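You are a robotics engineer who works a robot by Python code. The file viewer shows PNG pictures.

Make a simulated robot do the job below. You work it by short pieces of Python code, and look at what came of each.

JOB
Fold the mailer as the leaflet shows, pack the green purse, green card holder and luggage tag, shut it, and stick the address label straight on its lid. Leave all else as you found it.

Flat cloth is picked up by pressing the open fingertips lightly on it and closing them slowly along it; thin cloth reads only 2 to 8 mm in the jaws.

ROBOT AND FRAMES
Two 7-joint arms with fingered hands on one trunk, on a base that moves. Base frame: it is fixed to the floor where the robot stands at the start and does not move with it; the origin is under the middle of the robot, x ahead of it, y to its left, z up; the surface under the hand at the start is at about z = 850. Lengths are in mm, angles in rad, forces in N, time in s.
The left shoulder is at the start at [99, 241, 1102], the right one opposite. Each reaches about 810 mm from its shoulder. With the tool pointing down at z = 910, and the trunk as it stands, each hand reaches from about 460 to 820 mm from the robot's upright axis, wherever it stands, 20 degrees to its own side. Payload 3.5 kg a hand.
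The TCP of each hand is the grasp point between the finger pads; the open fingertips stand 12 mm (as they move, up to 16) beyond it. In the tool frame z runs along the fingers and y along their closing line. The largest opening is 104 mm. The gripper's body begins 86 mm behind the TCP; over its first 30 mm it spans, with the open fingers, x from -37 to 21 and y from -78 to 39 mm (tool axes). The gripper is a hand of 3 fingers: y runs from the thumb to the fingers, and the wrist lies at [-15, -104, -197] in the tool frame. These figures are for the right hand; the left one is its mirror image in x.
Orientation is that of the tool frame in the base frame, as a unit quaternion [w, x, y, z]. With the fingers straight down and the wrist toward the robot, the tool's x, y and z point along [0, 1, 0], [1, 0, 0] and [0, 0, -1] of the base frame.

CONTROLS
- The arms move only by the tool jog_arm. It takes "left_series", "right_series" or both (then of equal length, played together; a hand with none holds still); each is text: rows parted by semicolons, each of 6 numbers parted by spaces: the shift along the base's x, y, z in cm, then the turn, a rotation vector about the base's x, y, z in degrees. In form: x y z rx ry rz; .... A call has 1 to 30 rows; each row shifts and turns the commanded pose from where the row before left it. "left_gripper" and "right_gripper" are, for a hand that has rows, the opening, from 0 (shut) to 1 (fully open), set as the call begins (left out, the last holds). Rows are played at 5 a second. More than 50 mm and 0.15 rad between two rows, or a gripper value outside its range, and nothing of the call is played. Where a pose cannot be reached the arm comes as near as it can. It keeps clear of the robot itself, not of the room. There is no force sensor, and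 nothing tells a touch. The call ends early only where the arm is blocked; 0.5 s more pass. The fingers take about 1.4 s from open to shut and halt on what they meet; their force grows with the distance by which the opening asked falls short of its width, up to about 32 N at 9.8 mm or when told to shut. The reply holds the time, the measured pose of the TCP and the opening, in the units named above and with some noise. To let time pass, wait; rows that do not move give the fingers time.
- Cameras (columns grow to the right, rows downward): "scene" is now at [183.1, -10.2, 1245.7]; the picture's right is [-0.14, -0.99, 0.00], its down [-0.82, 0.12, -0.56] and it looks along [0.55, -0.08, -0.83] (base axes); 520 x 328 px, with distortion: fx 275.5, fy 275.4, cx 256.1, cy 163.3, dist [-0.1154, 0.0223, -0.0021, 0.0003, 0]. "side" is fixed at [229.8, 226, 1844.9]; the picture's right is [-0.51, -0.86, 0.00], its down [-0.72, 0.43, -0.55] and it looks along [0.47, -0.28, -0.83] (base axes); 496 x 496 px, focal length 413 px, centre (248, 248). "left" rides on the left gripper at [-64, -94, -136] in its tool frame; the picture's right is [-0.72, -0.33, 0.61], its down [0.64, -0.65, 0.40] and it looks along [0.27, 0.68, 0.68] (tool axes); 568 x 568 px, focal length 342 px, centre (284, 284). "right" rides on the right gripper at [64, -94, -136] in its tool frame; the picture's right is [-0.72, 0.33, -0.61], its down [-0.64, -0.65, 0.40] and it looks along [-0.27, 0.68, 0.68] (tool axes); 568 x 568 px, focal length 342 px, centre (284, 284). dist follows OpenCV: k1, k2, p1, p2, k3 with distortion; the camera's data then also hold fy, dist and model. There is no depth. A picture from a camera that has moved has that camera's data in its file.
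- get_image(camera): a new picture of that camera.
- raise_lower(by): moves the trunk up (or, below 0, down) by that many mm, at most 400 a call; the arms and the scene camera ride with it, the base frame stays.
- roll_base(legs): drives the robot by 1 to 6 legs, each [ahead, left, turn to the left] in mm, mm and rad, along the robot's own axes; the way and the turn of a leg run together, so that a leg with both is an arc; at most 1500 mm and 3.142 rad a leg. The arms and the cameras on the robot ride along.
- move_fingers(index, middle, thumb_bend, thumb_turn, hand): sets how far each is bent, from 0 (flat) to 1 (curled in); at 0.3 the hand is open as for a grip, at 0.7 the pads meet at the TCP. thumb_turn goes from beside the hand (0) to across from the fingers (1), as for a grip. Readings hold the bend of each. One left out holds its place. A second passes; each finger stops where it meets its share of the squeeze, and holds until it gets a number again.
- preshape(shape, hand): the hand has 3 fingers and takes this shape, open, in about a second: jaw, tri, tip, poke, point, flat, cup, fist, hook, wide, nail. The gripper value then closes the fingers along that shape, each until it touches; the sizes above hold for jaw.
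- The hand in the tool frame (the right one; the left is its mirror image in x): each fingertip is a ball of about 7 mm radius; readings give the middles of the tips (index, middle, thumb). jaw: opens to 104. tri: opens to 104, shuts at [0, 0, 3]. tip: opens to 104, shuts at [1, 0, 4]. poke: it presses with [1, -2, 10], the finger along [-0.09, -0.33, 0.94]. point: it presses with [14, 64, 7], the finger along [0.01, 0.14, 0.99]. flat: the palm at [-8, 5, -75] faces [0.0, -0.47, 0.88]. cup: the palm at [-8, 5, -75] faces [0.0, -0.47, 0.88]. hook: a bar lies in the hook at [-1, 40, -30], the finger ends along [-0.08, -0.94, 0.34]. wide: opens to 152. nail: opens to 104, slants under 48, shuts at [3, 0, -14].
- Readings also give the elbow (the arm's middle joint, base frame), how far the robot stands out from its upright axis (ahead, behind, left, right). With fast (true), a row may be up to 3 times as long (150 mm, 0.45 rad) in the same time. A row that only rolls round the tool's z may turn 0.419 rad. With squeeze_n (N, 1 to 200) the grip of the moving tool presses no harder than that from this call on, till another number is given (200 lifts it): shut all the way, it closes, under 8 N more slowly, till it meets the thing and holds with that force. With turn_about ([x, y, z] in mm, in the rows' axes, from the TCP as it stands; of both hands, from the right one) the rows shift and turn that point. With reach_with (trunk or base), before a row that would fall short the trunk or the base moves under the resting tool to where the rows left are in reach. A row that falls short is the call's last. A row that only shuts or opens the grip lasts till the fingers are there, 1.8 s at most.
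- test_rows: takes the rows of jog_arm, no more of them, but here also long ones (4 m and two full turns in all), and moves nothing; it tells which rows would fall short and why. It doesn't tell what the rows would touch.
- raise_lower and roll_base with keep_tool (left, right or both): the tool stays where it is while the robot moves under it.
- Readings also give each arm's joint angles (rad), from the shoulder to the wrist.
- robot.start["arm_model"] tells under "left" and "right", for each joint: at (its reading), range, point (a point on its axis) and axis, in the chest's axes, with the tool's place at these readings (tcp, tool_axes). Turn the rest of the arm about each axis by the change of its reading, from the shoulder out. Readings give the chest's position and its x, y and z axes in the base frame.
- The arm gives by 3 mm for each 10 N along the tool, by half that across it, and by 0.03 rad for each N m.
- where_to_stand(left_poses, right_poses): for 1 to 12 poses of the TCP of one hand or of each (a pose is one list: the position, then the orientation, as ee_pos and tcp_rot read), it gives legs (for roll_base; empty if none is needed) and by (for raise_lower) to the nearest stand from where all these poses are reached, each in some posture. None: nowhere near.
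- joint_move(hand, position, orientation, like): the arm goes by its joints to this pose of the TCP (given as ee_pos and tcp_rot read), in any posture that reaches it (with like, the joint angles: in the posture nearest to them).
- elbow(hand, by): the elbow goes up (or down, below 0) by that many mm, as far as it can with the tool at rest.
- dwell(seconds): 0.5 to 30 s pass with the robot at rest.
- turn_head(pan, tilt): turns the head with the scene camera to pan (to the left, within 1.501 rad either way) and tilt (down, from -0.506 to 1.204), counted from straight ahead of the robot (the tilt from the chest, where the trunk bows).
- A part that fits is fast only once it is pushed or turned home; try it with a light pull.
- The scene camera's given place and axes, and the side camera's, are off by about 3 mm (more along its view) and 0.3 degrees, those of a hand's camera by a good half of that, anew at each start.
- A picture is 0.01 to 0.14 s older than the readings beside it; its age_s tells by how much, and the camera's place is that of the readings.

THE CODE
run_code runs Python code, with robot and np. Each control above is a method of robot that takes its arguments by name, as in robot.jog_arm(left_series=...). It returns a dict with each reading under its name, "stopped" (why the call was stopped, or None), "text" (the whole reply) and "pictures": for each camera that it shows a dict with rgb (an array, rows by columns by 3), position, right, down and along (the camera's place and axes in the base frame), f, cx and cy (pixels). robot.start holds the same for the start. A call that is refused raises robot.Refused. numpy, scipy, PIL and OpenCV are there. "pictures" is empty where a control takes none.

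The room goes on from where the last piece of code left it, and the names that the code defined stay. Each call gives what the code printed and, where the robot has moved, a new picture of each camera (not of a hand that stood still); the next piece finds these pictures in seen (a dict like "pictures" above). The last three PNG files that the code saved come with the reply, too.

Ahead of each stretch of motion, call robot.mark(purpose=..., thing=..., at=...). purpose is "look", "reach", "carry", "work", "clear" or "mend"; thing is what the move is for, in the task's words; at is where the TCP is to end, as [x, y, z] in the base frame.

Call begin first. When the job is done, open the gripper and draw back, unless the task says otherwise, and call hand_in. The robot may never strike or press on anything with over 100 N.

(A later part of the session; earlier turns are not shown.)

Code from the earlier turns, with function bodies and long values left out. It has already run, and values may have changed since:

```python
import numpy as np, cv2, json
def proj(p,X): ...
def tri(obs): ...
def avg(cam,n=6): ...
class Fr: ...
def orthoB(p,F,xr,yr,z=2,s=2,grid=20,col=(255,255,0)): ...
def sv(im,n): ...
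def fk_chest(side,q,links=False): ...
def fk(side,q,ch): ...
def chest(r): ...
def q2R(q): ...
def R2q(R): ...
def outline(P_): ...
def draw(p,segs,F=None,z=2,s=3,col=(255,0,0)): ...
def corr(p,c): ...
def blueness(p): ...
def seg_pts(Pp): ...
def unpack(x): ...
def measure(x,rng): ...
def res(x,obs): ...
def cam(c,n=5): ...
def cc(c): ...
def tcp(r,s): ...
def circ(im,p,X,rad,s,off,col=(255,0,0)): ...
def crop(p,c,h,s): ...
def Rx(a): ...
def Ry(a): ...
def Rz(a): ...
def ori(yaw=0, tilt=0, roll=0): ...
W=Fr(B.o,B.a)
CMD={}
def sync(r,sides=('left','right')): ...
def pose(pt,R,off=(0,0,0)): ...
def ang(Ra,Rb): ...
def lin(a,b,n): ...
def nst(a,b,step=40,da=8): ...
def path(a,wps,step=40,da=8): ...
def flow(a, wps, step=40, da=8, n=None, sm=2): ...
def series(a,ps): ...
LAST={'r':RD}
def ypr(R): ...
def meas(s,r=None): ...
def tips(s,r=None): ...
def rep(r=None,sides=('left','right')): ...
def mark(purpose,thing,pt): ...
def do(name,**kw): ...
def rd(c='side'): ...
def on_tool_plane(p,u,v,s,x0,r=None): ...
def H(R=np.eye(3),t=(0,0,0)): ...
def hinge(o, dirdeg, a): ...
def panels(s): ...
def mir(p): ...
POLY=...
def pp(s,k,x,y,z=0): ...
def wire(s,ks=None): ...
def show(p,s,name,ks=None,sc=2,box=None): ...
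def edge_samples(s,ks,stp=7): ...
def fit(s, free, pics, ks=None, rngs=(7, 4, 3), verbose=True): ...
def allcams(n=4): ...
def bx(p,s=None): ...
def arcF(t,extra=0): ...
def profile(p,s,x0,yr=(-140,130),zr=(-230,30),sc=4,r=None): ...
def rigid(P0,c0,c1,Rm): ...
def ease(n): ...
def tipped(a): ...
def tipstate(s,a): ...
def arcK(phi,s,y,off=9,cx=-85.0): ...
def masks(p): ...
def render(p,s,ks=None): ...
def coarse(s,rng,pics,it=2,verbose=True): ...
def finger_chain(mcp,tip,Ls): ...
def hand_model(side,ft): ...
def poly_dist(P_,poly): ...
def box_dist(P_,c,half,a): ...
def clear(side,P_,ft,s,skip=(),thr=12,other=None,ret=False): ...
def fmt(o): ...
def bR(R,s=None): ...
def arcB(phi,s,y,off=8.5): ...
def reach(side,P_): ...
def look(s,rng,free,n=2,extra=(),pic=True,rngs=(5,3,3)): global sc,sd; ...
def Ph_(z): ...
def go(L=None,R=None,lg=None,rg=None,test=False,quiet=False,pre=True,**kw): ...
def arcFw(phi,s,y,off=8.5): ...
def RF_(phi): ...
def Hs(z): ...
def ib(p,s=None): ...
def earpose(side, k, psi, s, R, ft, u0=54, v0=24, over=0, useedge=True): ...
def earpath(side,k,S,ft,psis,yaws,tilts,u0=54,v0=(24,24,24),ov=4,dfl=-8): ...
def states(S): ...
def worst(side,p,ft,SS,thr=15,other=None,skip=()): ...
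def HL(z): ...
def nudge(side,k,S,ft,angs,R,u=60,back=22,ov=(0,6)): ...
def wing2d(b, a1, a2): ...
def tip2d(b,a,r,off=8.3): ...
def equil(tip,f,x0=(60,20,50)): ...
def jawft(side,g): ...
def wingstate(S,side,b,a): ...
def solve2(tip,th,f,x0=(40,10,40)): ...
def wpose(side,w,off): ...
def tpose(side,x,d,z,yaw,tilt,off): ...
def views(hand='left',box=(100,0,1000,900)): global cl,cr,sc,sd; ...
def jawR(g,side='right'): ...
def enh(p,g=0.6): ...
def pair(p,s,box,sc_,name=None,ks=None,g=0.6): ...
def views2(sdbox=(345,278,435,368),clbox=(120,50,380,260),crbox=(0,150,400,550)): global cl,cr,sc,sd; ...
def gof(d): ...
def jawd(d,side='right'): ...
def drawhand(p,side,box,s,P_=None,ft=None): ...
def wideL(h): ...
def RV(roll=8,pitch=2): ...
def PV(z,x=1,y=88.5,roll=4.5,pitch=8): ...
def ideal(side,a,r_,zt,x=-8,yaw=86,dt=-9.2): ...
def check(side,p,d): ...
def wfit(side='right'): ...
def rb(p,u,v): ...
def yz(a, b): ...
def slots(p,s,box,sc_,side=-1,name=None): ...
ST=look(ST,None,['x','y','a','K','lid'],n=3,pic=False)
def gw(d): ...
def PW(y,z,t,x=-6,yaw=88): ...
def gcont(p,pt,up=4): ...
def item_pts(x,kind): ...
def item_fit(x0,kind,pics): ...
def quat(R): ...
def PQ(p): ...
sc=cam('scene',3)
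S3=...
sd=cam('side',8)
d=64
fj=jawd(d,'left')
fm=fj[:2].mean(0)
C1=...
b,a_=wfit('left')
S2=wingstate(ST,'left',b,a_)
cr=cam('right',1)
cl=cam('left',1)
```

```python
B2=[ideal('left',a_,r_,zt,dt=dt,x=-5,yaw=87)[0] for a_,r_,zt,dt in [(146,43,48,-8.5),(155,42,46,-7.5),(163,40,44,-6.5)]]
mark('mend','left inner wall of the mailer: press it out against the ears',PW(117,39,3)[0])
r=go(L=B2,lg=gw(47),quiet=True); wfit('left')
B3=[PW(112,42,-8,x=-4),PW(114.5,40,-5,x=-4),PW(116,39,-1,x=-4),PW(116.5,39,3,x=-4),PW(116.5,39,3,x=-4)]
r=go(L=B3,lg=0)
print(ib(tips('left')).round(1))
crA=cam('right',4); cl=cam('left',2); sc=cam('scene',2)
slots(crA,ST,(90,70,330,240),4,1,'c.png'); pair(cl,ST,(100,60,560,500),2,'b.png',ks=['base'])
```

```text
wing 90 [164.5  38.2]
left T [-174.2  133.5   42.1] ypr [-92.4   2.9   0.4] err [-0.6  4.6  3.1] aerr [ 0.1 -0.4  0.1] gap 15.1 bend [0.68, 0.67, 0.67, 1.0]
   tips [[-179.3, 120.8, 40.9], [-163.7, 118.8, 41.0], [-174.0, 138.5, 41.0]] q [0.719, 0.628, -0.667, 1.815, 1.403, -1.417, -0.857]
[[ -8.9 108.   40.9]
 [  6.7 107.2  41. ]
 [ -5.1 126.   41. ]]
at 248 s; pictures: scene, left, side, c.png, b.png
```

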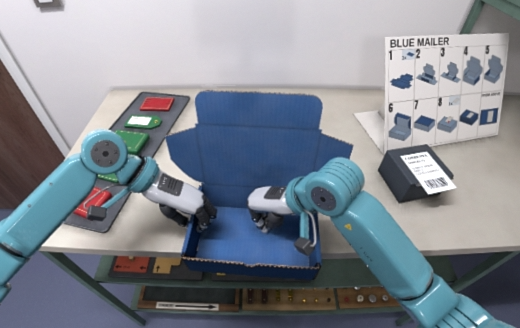

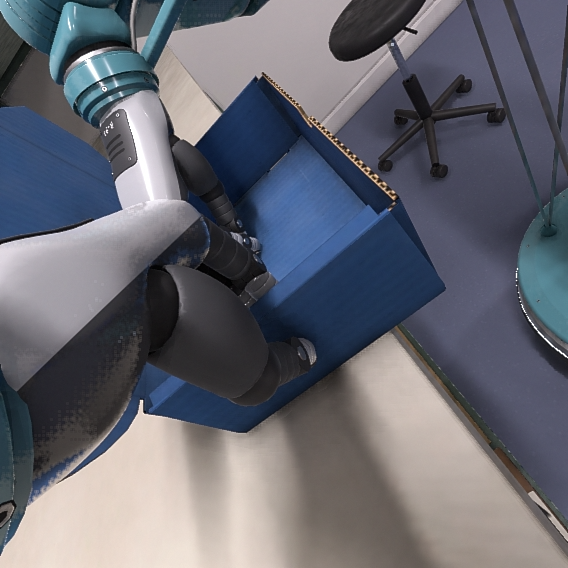

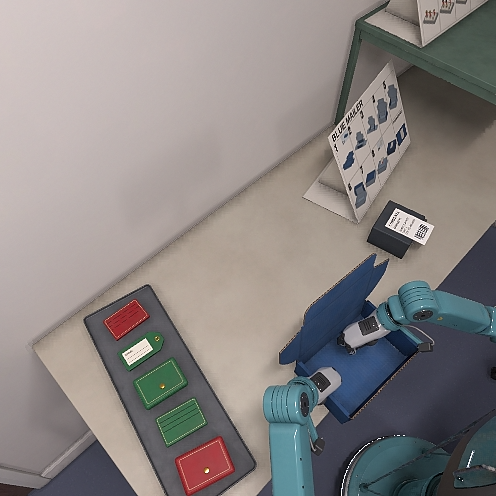

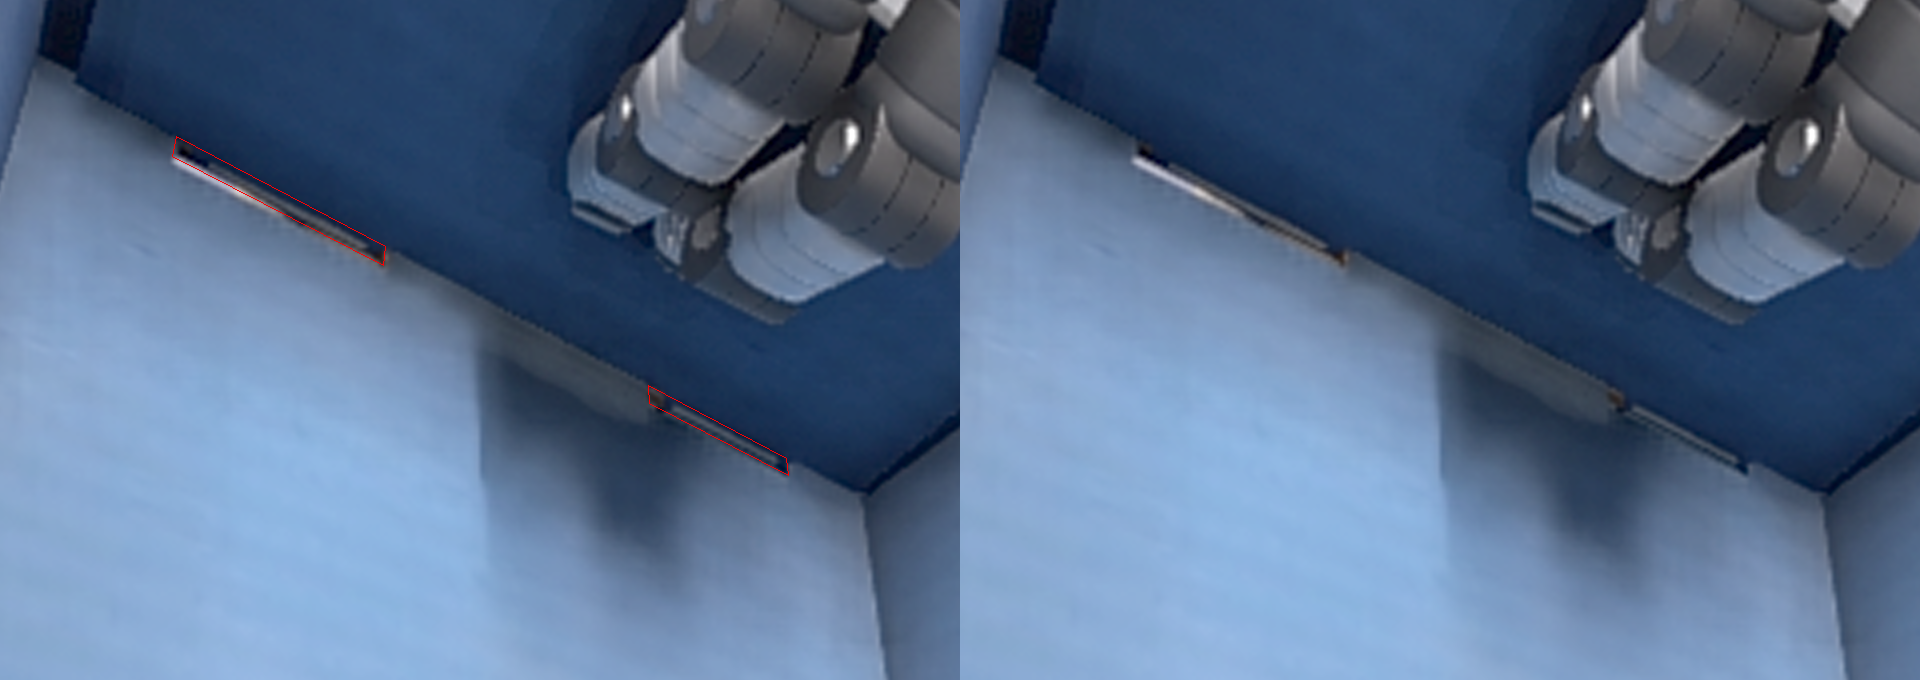

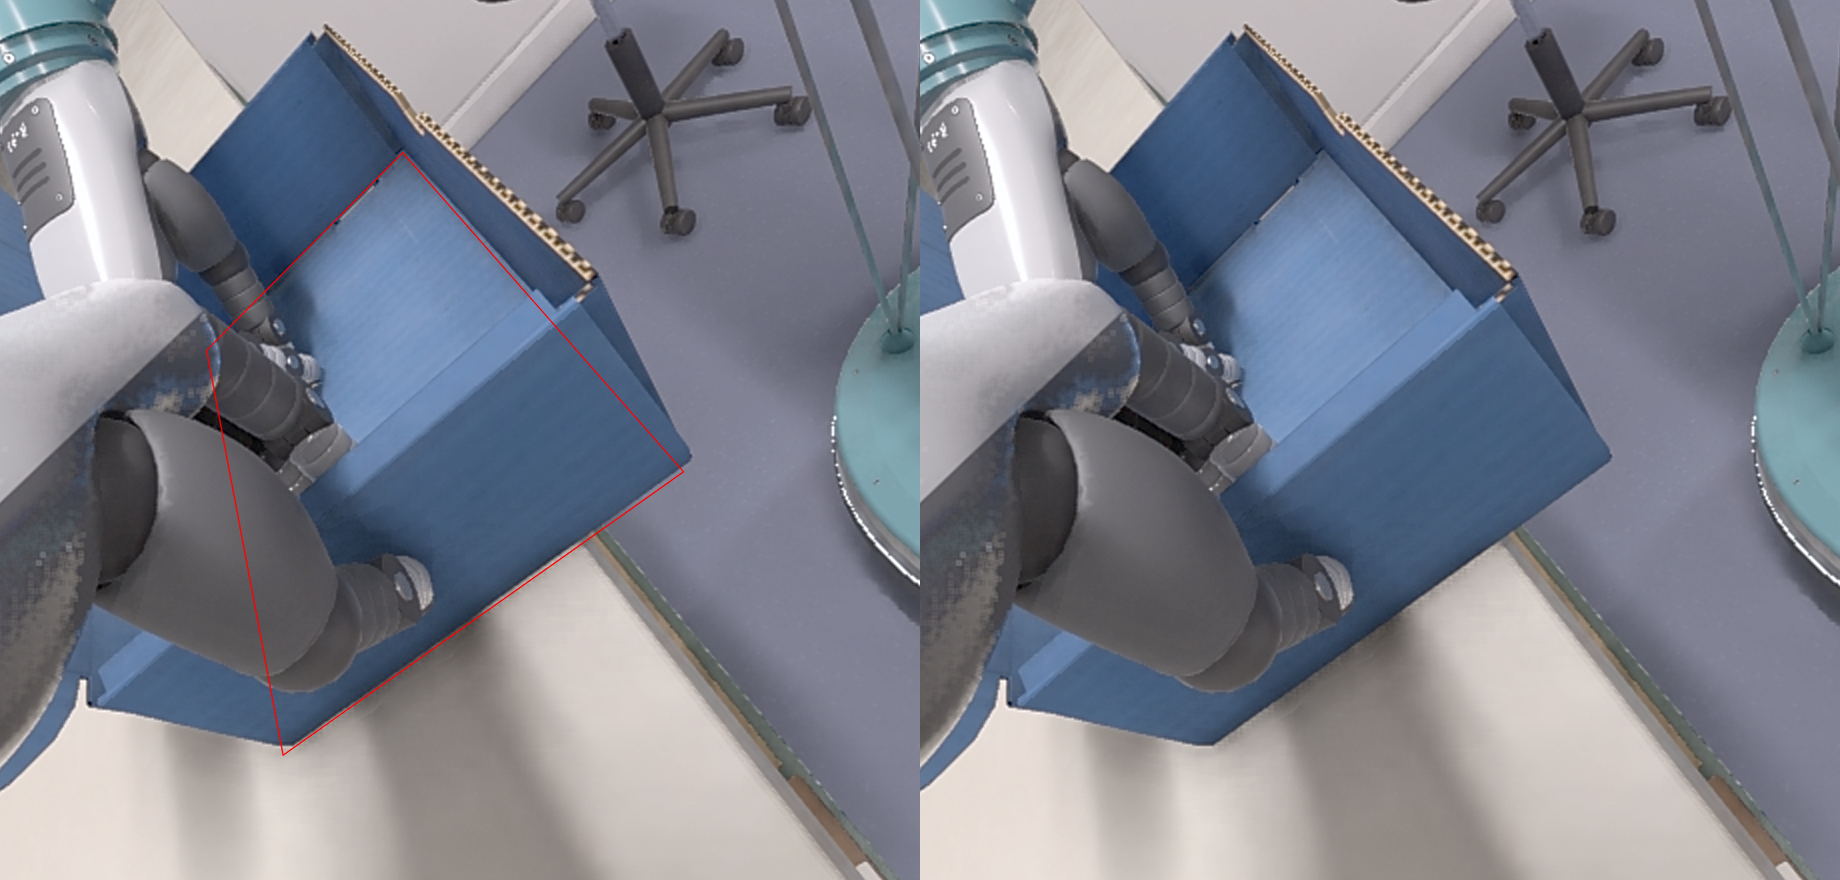

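```python
def rect(p,y,xr=(-75,75),zr=(-5,12),s=12):
    xs=np.arange(xr[0],xr[1],1/s); zs=np.arange(zr[1],zr[0],-1/s); X,Z=np.meshgrid(xs,zs)
    Pw=np.stack([X,np.full_like(X,y),Z],-1)@Rz(ST['a']).T+[ST['x'],ST['y'],0]
    uv=proj(p,W.w(Pw)).astype(np.float32); im=cv2.remap(enh(p,0.6)['rgb'],uv[...,0]-0.5,uv[...,1]-0.5,cv2.INTER_CUBIC).copy()
    for z in range(zr[0]+1,zr[1]): 
        r_=int((zr[1]-z)*s); im[r_,:14]=(255,0,0); cv2.putText(im,str(z),(16,r_+4),0,0.35,(255,255,0),1)
    return im
mark('work','left side wall of the mailer: press it down',PW(118,30,-8)[0])
r=go(L=[PW(118,36,-1,x=-4),PW(118.5,33,-5,x=-4),PW(118.5,30,-8,x=-4)])
print(ib(tips('left')).round(1))
crB=cam('right',4); cl=cam('left',2)
sv(np.vstack([rect(crA,114),rect(crB,114)]),'a.png'); slots(crB,ST,(90,70,330,240),4,1,'c.png'); pair(cl,ST,(100,60,560,500),2,'b.png',ks=['base'])
```

```text
left T [-172.8  132.2   40.7] ypr [-92.6  -7.8   0.5] err [ 0.7  1.3 10.7] aerr [-0.2 -0.5 -0.2] gap 15.9 bend [0.7, 0.68, 0.67, 1.0]
   tips [[-177.4, 120.7, 38.1], [-163.2, 119.4, 38.0], [-172.1, 137.8, 42.1]] q [0.813, 0.583, -0.773, 1.836, 1.26, -1.52, -0.728]
[[ -7.1 108.   38.1]
 [  7.1 107.8  38. ]
 [ -3.2 125.4  42.1]]
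at 249 s; pictures: scene, left, side, a.png, c.png, b.png
```

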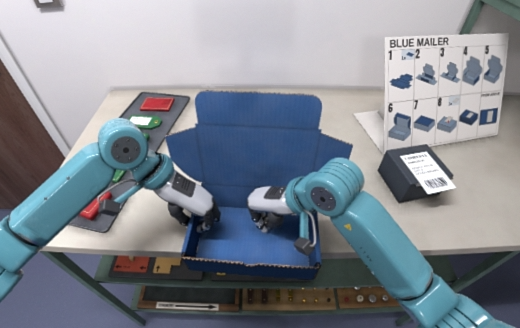

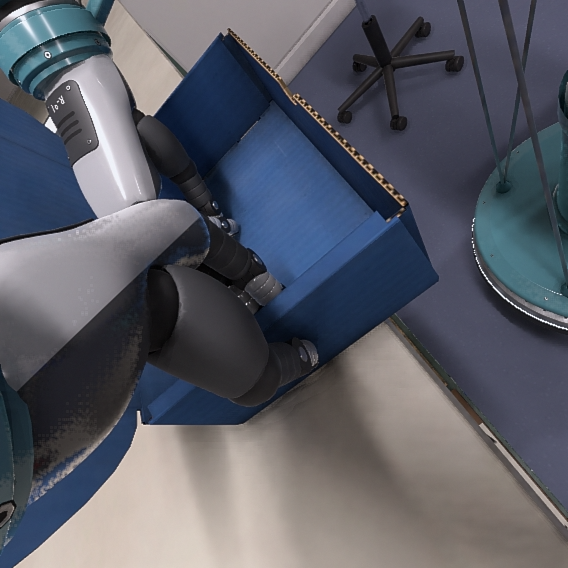

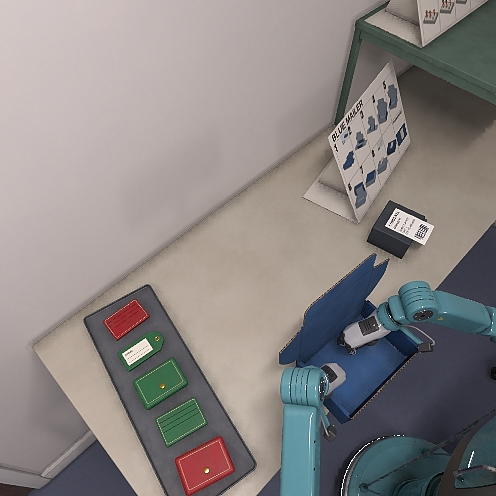

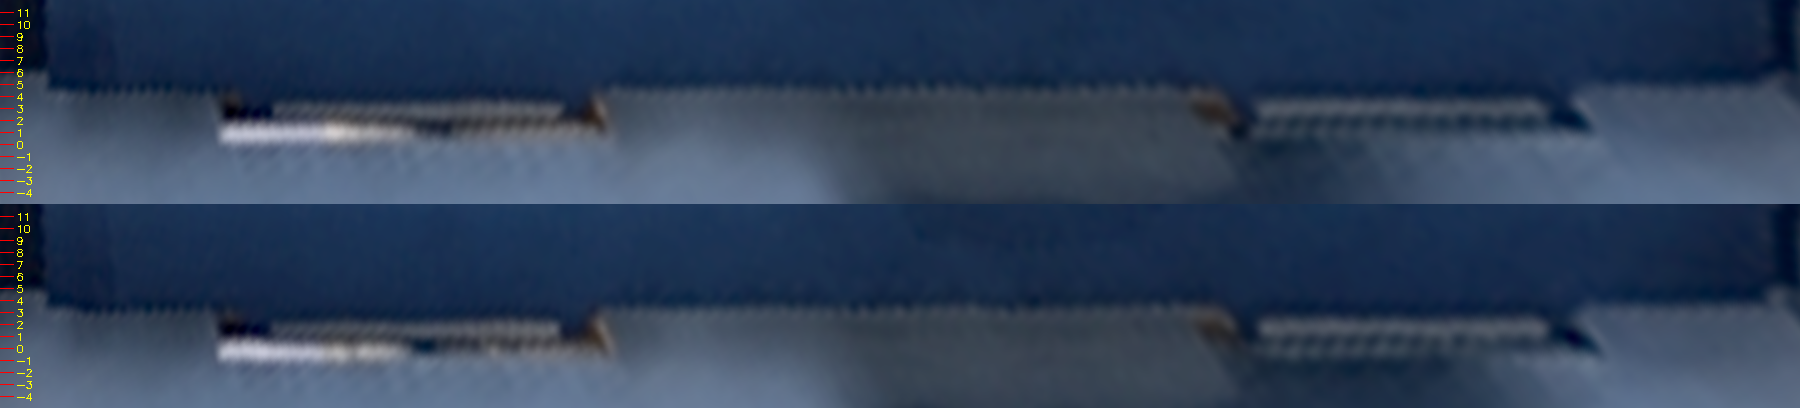

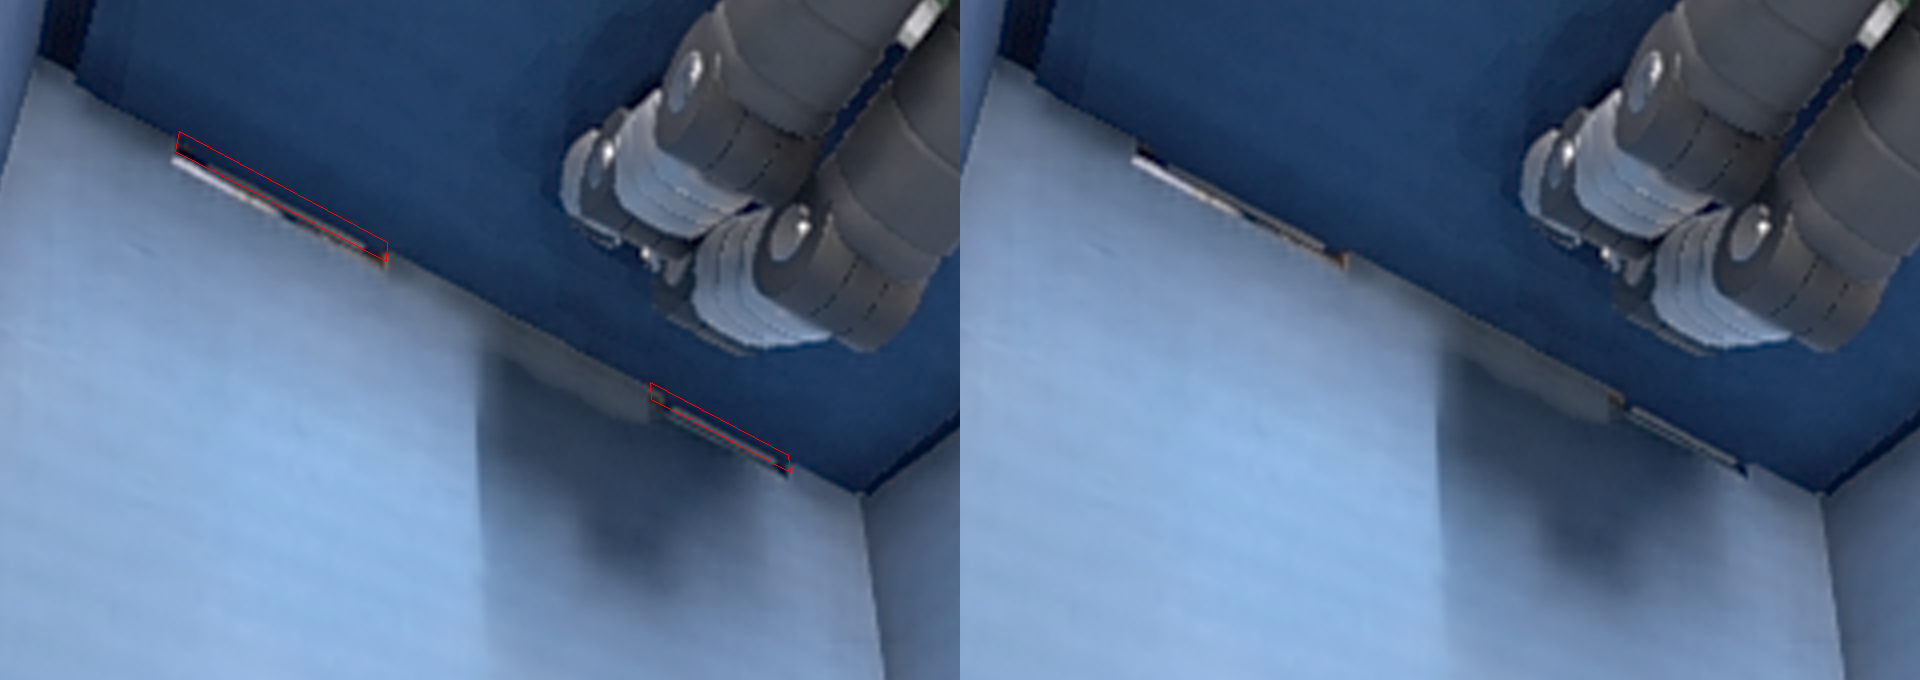

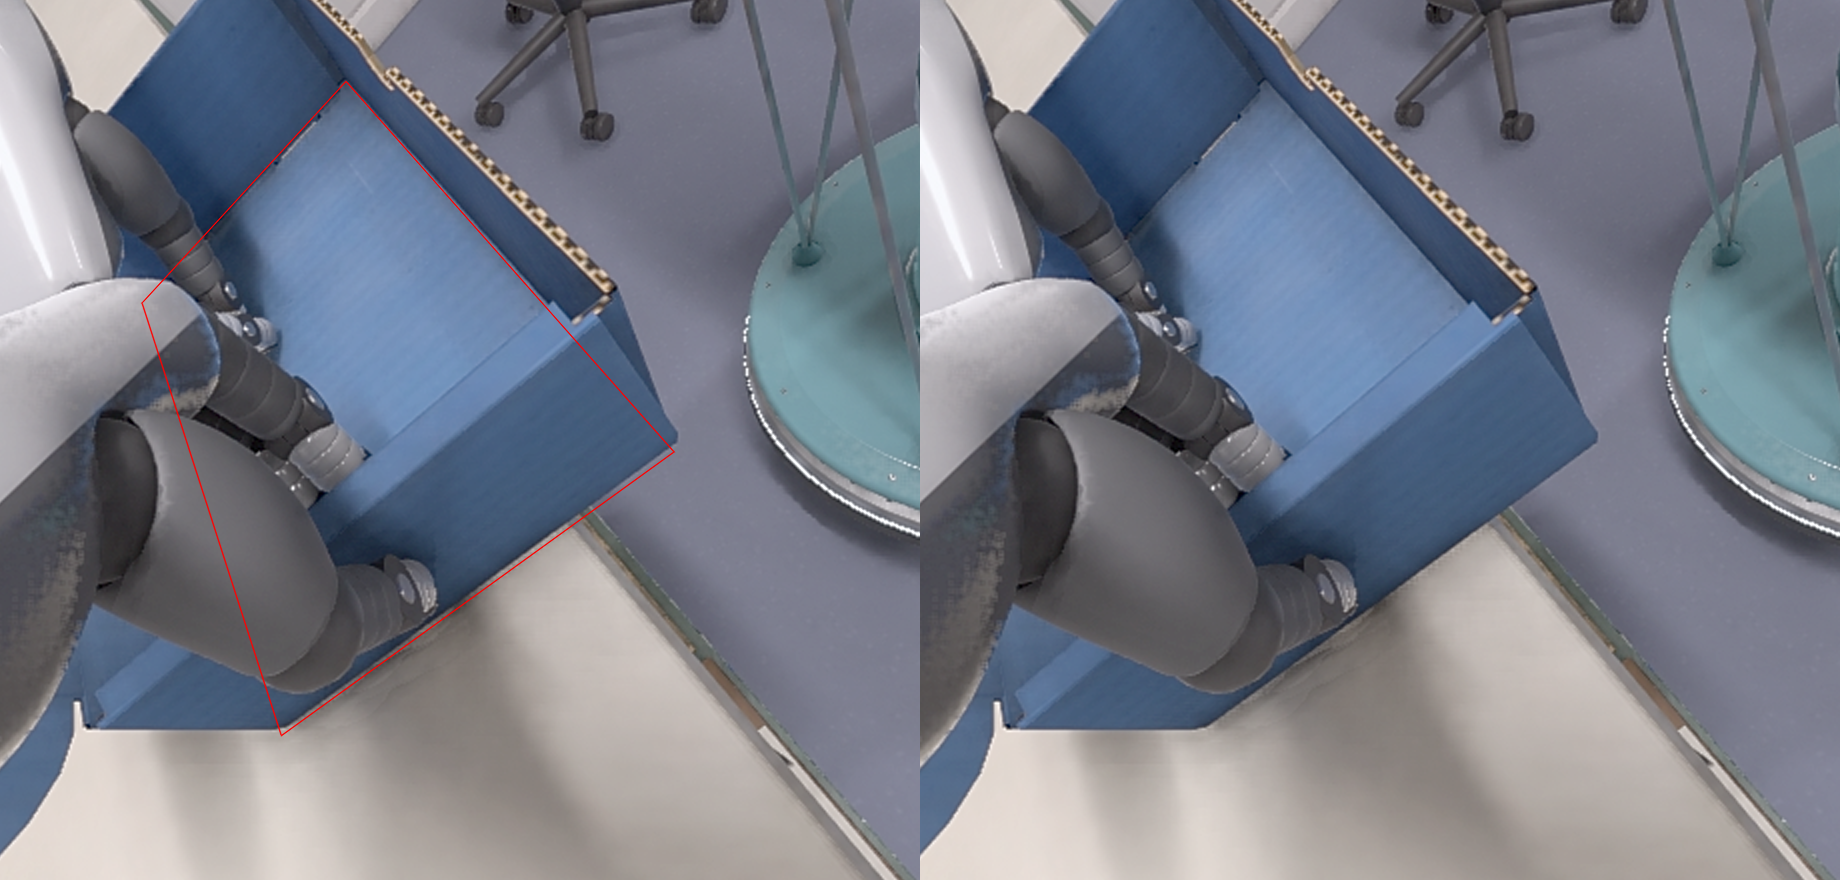

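```python
fLp=np.array(LAST['r']['left_fingertips']); fRp=np.array(LAST['r']['right_fingertips']); print(fLp,fRp)
SN=dict(ST,x=-45,y=15,a=0,F=82,K=83)
Lm=meas('left'); Lb=ib(Lm[0]); print(Lb)
Lp=pose(bx([Lb[0],Lb[1],40],SN),bR(ori(-88,0),SN))
JR=np.array([[6,4,3],[-11,4,3],[0,-3,2.]])
res=[]
for yaw in (0,20,40,55,70,85):
  for tilt in (0,10,20,30):
    for roll in (0,-10,10):
      for x in(-50,-60):
        R=bR(ori(yaw,tilt,roll),SN); p=pose(bx([x,115.5,82],SN),R,JR.mean(0))
        c=clear('right',p,JR,None,thr=60,other=(Lp,fLp)); m=min([v for k,v in c.items() if k[0]=='otherhand']+[60])
        res.append((yaw,tilt,roll,x,m))
for q in res:
    if q[2]==0 or (q[1]==0 and q[3]==-60): print(q,end='; ')
```

```text
[[-4.1 12.   0.9]
 [10.1 12.6  1.1]
 [ 0.4 -5.7 -0.6]] [[  5.5  -1.9   1.2]
 [-11.9  -0.5   3. ]
 [ -3.1  -1.3  -0.1]]
[ -3.4 119.9  40.7]
(0, 0, 0, -50, -14.5); (0, 0, 0, -60, -4.6); (0, 0, -10, -60, -4.6); (0, 0, 10, -60, -4.2); (0, 10, 0, -50, -6.9); (0, 10, 0, -60, 2.7); (0, 20, 0, -50, -1.1); (0, 20, 0, -60, 8.3); (0, 30, 0, -50, 5.1); (0, 30, 0, -60, 14.9); (20, 0, 0, -50, -15.5); (20, 0, 0, -60, -5.9); (20, 0, -10, -60, -2.6); (20, 0, 10, -60, -9.0); (20, 10, 0, -50, -7.9); (20, 10, 0, -60, 1.8); (20, 20, 0, -50, -1.8); (20, 20, 0, -60, 7.4); (20, 30, 0, -50, 3.3); (20, 30, 0, -60, 12.9); (40, 0, 0, -50, -13.6); (40, 0, 0, -60, -3.7); (40, 0, -10, -60, 2.4); (40, 0, 10, -60, -10.1); (40, 10, 0, -50, -6.2); (40, 10, 0, -60, 3.4); (40, 20, 0, -50, -0.7); (40, 20, 0, -60, 8.7); (40, 30, 0, -50, 3.5); (40, 30, 0, -60, 12.8); (55, 0, 0, -50, -9.7); (55, 0, 0, -60, 0.2); (55, 0, -10, -60, 4.7); (55, 0, 10, -60, -8.9); (55, 10, 0, -50, -3.8); (55, 10, 0, -60, 6.0); (55, 20, 0, -50, 0.8); (55, 20, 0, -60, 10.5); (55, 30, 0, -50, 4.3); (55, 30, 0, -60, 13.8);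 (70, 0, 0, -50, -4.4); (70, 0, 0, -60, 5.6); (70, 0, -10, -60, 10.7); (70, 0, 10, -60, -5.8); (70, 10, 0, -50, -0.3); (70, 10, 0, -60, 9.1); (70, 20, 0, -50, 2.8); (70, 20, 0, -60, 12.7); (70, 30, 0, -50, 5.5); (70, 30, 0, -60, 15.2); (85, 0, 0, -50, 0.6); (85, 0, 0, -60, 9.4); (85, 0, -10, -60, 18.2); (85, 0, 10, -60, -4.7); (85, 10, 0, -50, 4.0); (85, 10, 0, -60, 13.9); (85, 20, 0, -50, 5.2); (85, 20, 0, -60, 15.1); (85, 30, 0, -50, 6.2); (85, 30, 0, -60, 16.2);
at 249 s; pictures: none, as the robot has not moved
```

```python
def inbox(p,s): return (ib(p[0],s),Rz(s['a']).T@p[1])
def outbox(q,s): return (bx(q[0],s),Rz(s['a'])@q[1])
def mixS(a,b,t): return dict(a,**{k:a[k]+(b[k]-a[k])*t for k in('x','y','a')})
ST.update(F=82,K=83)
Lq=inbox(CMD['left'],ST); Lq=(Lq[0]*[1,1,0]+[0,0.5,38],Lq[1])
Rq0=inbox(CMD['right'],ST)
Rfin=pose([-59,115.5,103],ori(82,5),JR.mean(0))
Rw=[(Rq0[0]*[1,1,0]+[0,0,30],Rq0[1]),(np.array([8,-15,70.]),ori(64,2)),(np.array([-40,25,108.]),ori(72,4)),(np.array([-62,80,116.]),ori(80,5)),Rfin]
Rq=[Rw[0]]+flow(Rw[0],Rw[1:],n=8,sm=1)
ts=[0,0.04,0.14,0.3,0.48,0.66,0.82,0.94,1]
rowsL=[outbox(Lq,mixS(ST,SN,t)) for t in ts]; rowsR=[outbox(q,mixS(ST,SN,t)) for q,t in zip(Rq,ts)]
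for t,pl,pr in zip(ts,rowsL,rowsR): print(pr[0].round(),fmt(clear('right',pr,JR,mixS(ST,SN,t),thr=16,other=((pl[0]+[0,0,2],pl[1]),fLp))))
print([round(float(np.linalg.norm(a[0]-b[0]))) for a,b in zip(rowsR[:-1],rowsR[1:])])
print(reach('left',rowsL)); print(reach('right',rowsR))
```

```text
[-161.  -16.   30.] 
[-163.   -7.   53.] 
[-161.    4.   73.] 
[-154.   19.   89.] 
[-146.   36.  101.] otherhand/middle:15.7
[-134.   56.  109.] otherhand/middle:5.5 otherhand/midtip:12.3
[-123.   79.  113.] otherhand/middle:5.6 otherhand/midtip:7.9
[-113.  104.  111.] otherhand/middle:9.1
[-106.  129.  106.] otherhand/middle:10.1 otherhand/palm:12.5 otherhand/midtip:13.7
[25, 23, 22, 22, 25, 26, 27, 27]
every row is in reach
every row is in reach
at 249 s; pictures: scene, side
```

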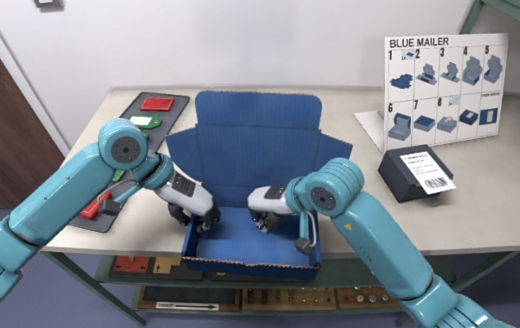

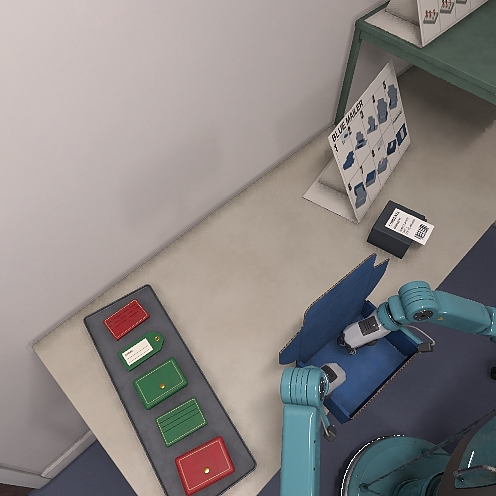

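```python
Rw=[(Rq0[0]*[1,1,0]+[0,0,30],Rq0[1]),(np.array([0,-18,72.]),ori(64,2)),(np.array([-62,15,112.]),ori(72,4)),(np.array([-74,75,118.]),ori(80,5)),Rfin]
Rq=[Rw[0]]+flow(Rw[0],Rw[1:],n=8,sm=1)
rowsR=[outbox(q,mixS(ST,SN,t)) for q,t in zip(Rq,ts)]
for t,pl,pr in zip(ts,rowsL,rowsR): print(pr[0].round(),fmt(clear('right',pr,JR,mixS(ST,SN,t),thr=16,other=((pl[0]+[0,0,2],pl[1]),fLp))))
mark('carry','mailer: slide it back onto the table',rowsL[-1][0])
r=go(L=rowsL,R=rowsR)
ST.update(SN)
sc=cam('scene',2); sd=cam('side',2); cr=cam('right',2); cl=cam('left',2)
S3=fit(ST,['x','y','a','K','lid'],[sc,sd,cl],ks=['base','F','K','lid','tuck','lL','lR','oL','oR'],rngs=(6,4,3))
print(ib(tips('left')).round(1),ib(tips('right')).round(1))
pair(sc,ST,(160,60,360,250),4,'a.png'); pair(cl,ST,(100,60,560,500),2,'b.png',ks=['base','F','oL','sL']); pair(cr,ST,(100,100,560,560),2,'c.png',ks=['base','F','oL','sL'])
```

```text
[-161.  -16.   30.] 
[-168.   -9.   55.] 
[-171.    1.   76.] 
[-169.   13.   92.] 
[-164.   28.  104.] 
[-153.   49.  112.] 
[-138.   75.  115.] 
[-120.  102.  112.] 
[-106.  129.  106.] otherhand/middle:10.1 otherhand/palm:12.5 otherhand/midtip:13.7
left T [-49.3 134.4  41.9] ypr [-88.2  -7.6   0.2] err [-0.3  0.4  3.9] aerr [-0.4 -0.2 -0.2] gap 15.8 bend [0.69, 0.67, 0.67, 1.0]
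   tips [[-53.1, 122.5, 39.4], [-38.3, 121.7, 39.2], [-49.1, 140.0, 43.3]] q [1.07, 0.36, -0.785, 1.206, 1.255, -1.496, -0.986]
right T [-105.4  128.4  103.6] ypr [81.7  4.9 -0.1] err [ 0.5 -0.5 -1.9] aerr [-0.1 -0.1 -0.3] gap 0.0 bend [0.72, 0.72, 0.74, 1.0]
   tips [[-110.9, 128.2, 101.3], [-92.9, 126.0, 101.3], [-102.5, 126.6, 103.6]] q [1.045, -0.08, -0.817, 1.306, -2.154, 1.34, 2.66]
361 medres 0.26 {'x': '-49.8+-0.1', 'y': '13.0+-0.2', 'a': '-0.9+-0.1', 'K': '84.7+-0.4', 'lid': '-0.0+-0.5'}
[[ -8.1 107.5  39.4]
 [  6.7 106.7  39.2]
 [ -4.1 125.   43.3]] [[-65.9 113.2 101.3]
 [-47.9 111.  101.3]
 [-57.5 111.6 103.6]]
at 252 s; pictures: scene, right, left, side, a.png, b.png, c.png
```

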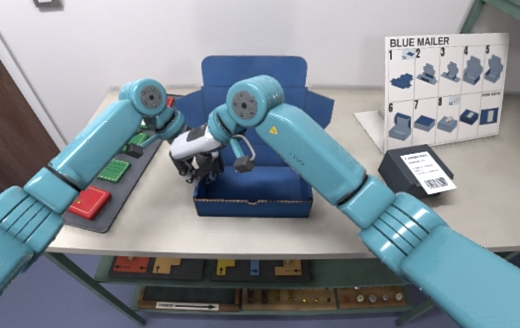

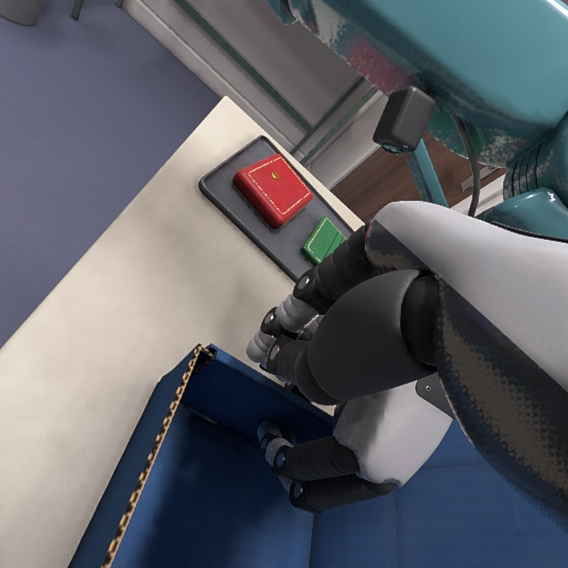

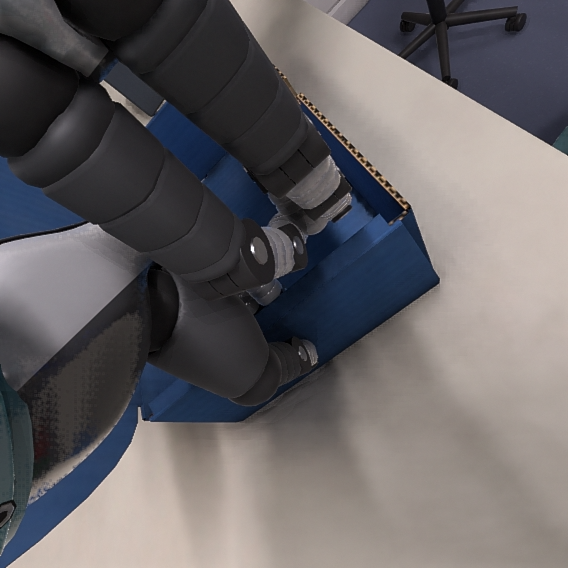

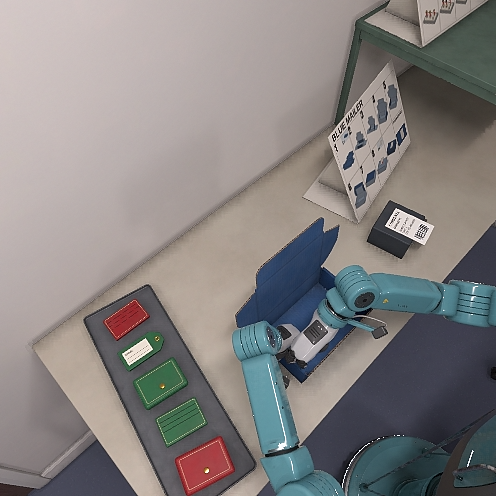

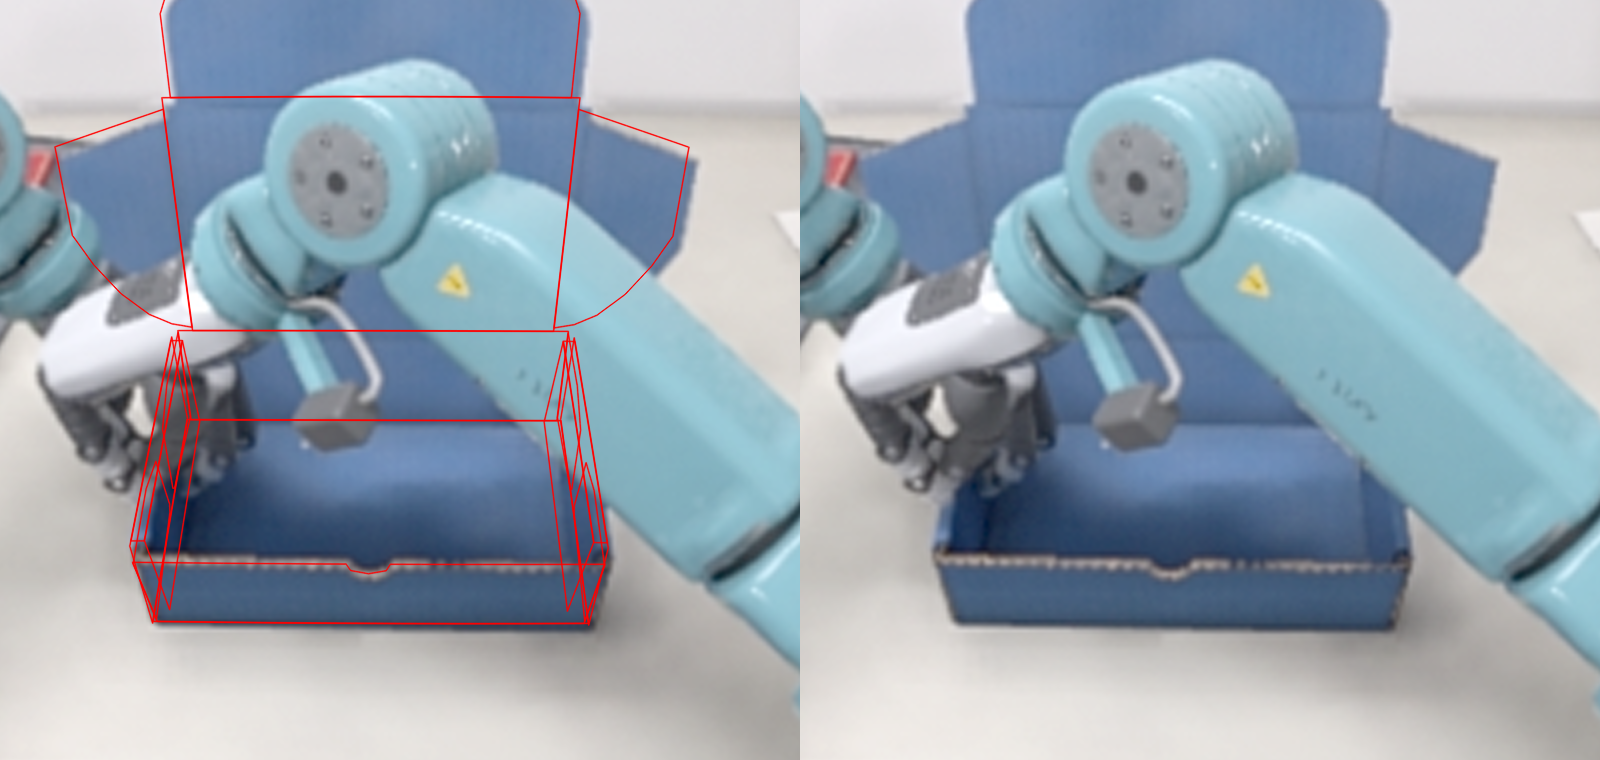

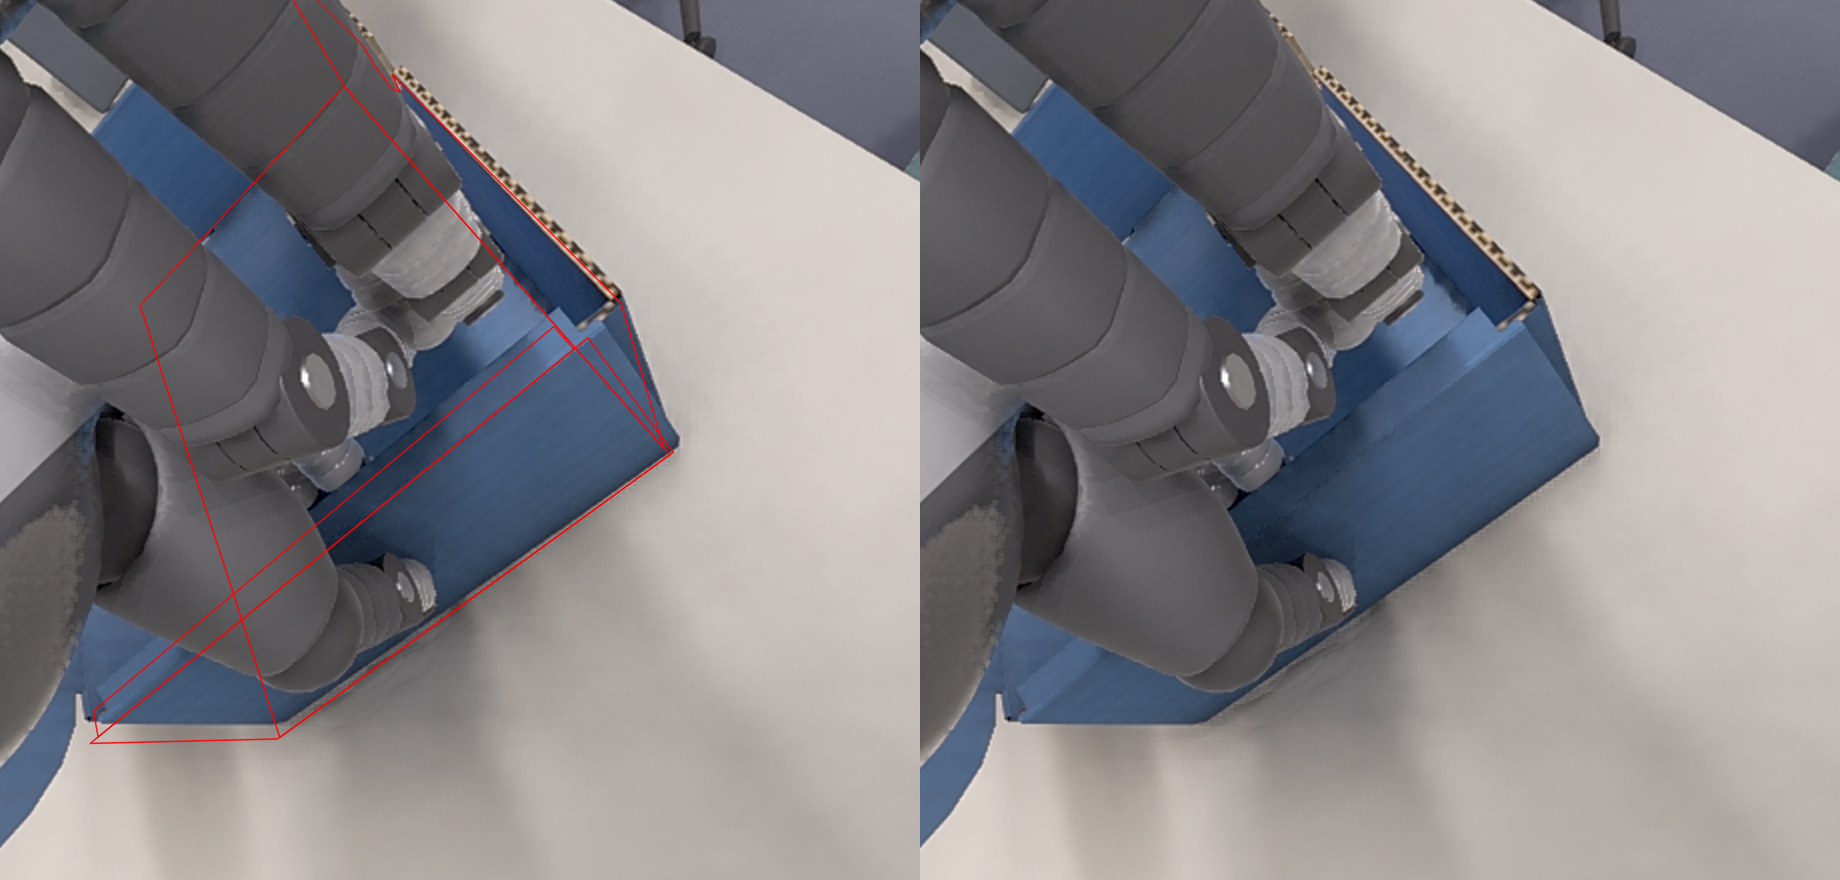

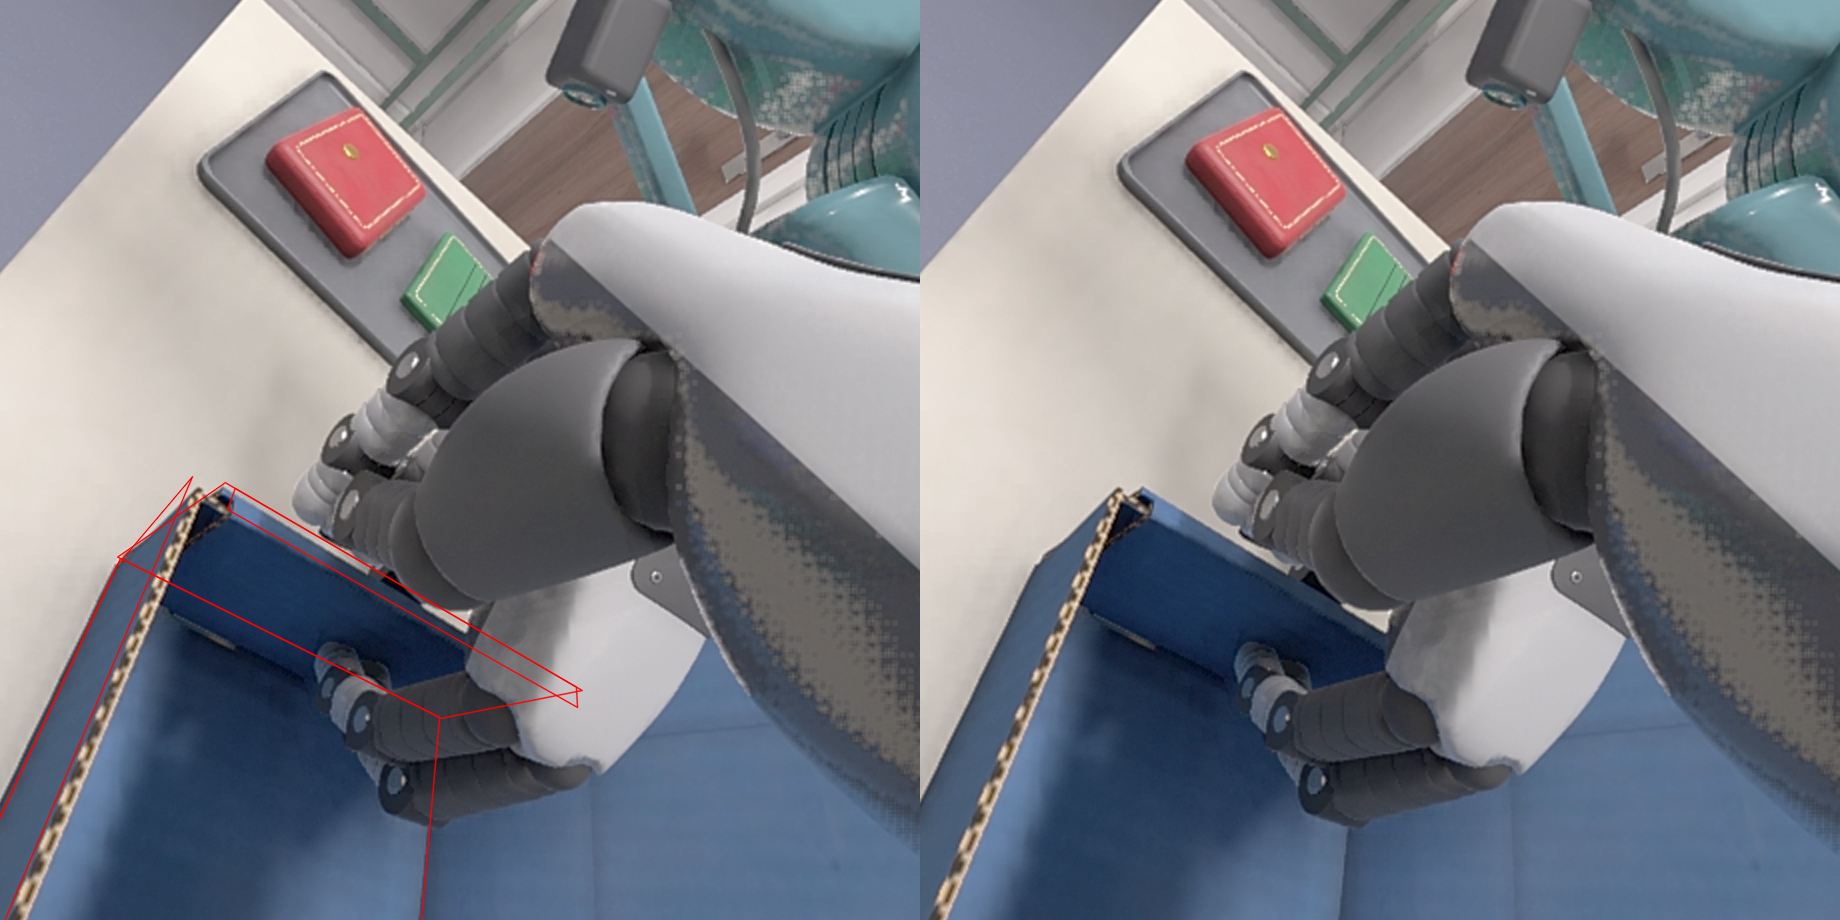

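```python
cr=cam('right',6); cl=cam('left',6)
def zoom(p,box,s,g=0.6,step=10):
    x0,y0,x1,y1=box; im=cv2.resize(enh(p,g)['rgb'][y0:y1,x0:x1],None,fx=s,fy=s,interpolation=cv2.INTER_CUBIC).copy()
    for x in range((x0//step+1)*step,x1,step): im[:8,(x-x0)*s]=(255,0,0); cv2.putText(im,str(x),((x-x0)*s-10,20),0,0.4,(255,255,0),1)
    for y in range((y0//step+1)*step,y1,step): im[(y-y0)*s,:8]=(255,0,0); cv2.putText(im,str(y),(10,(y-y0)*s+4),0,0.4,(255,255,0),1)
    return im
sv(np.hstack([zoom(cl,(340,185,430,275),10),zoom(cr,(170,330,260,420),10,0.45)]),'a.png')
```

```text
at 252 s; pictures: a.png
```

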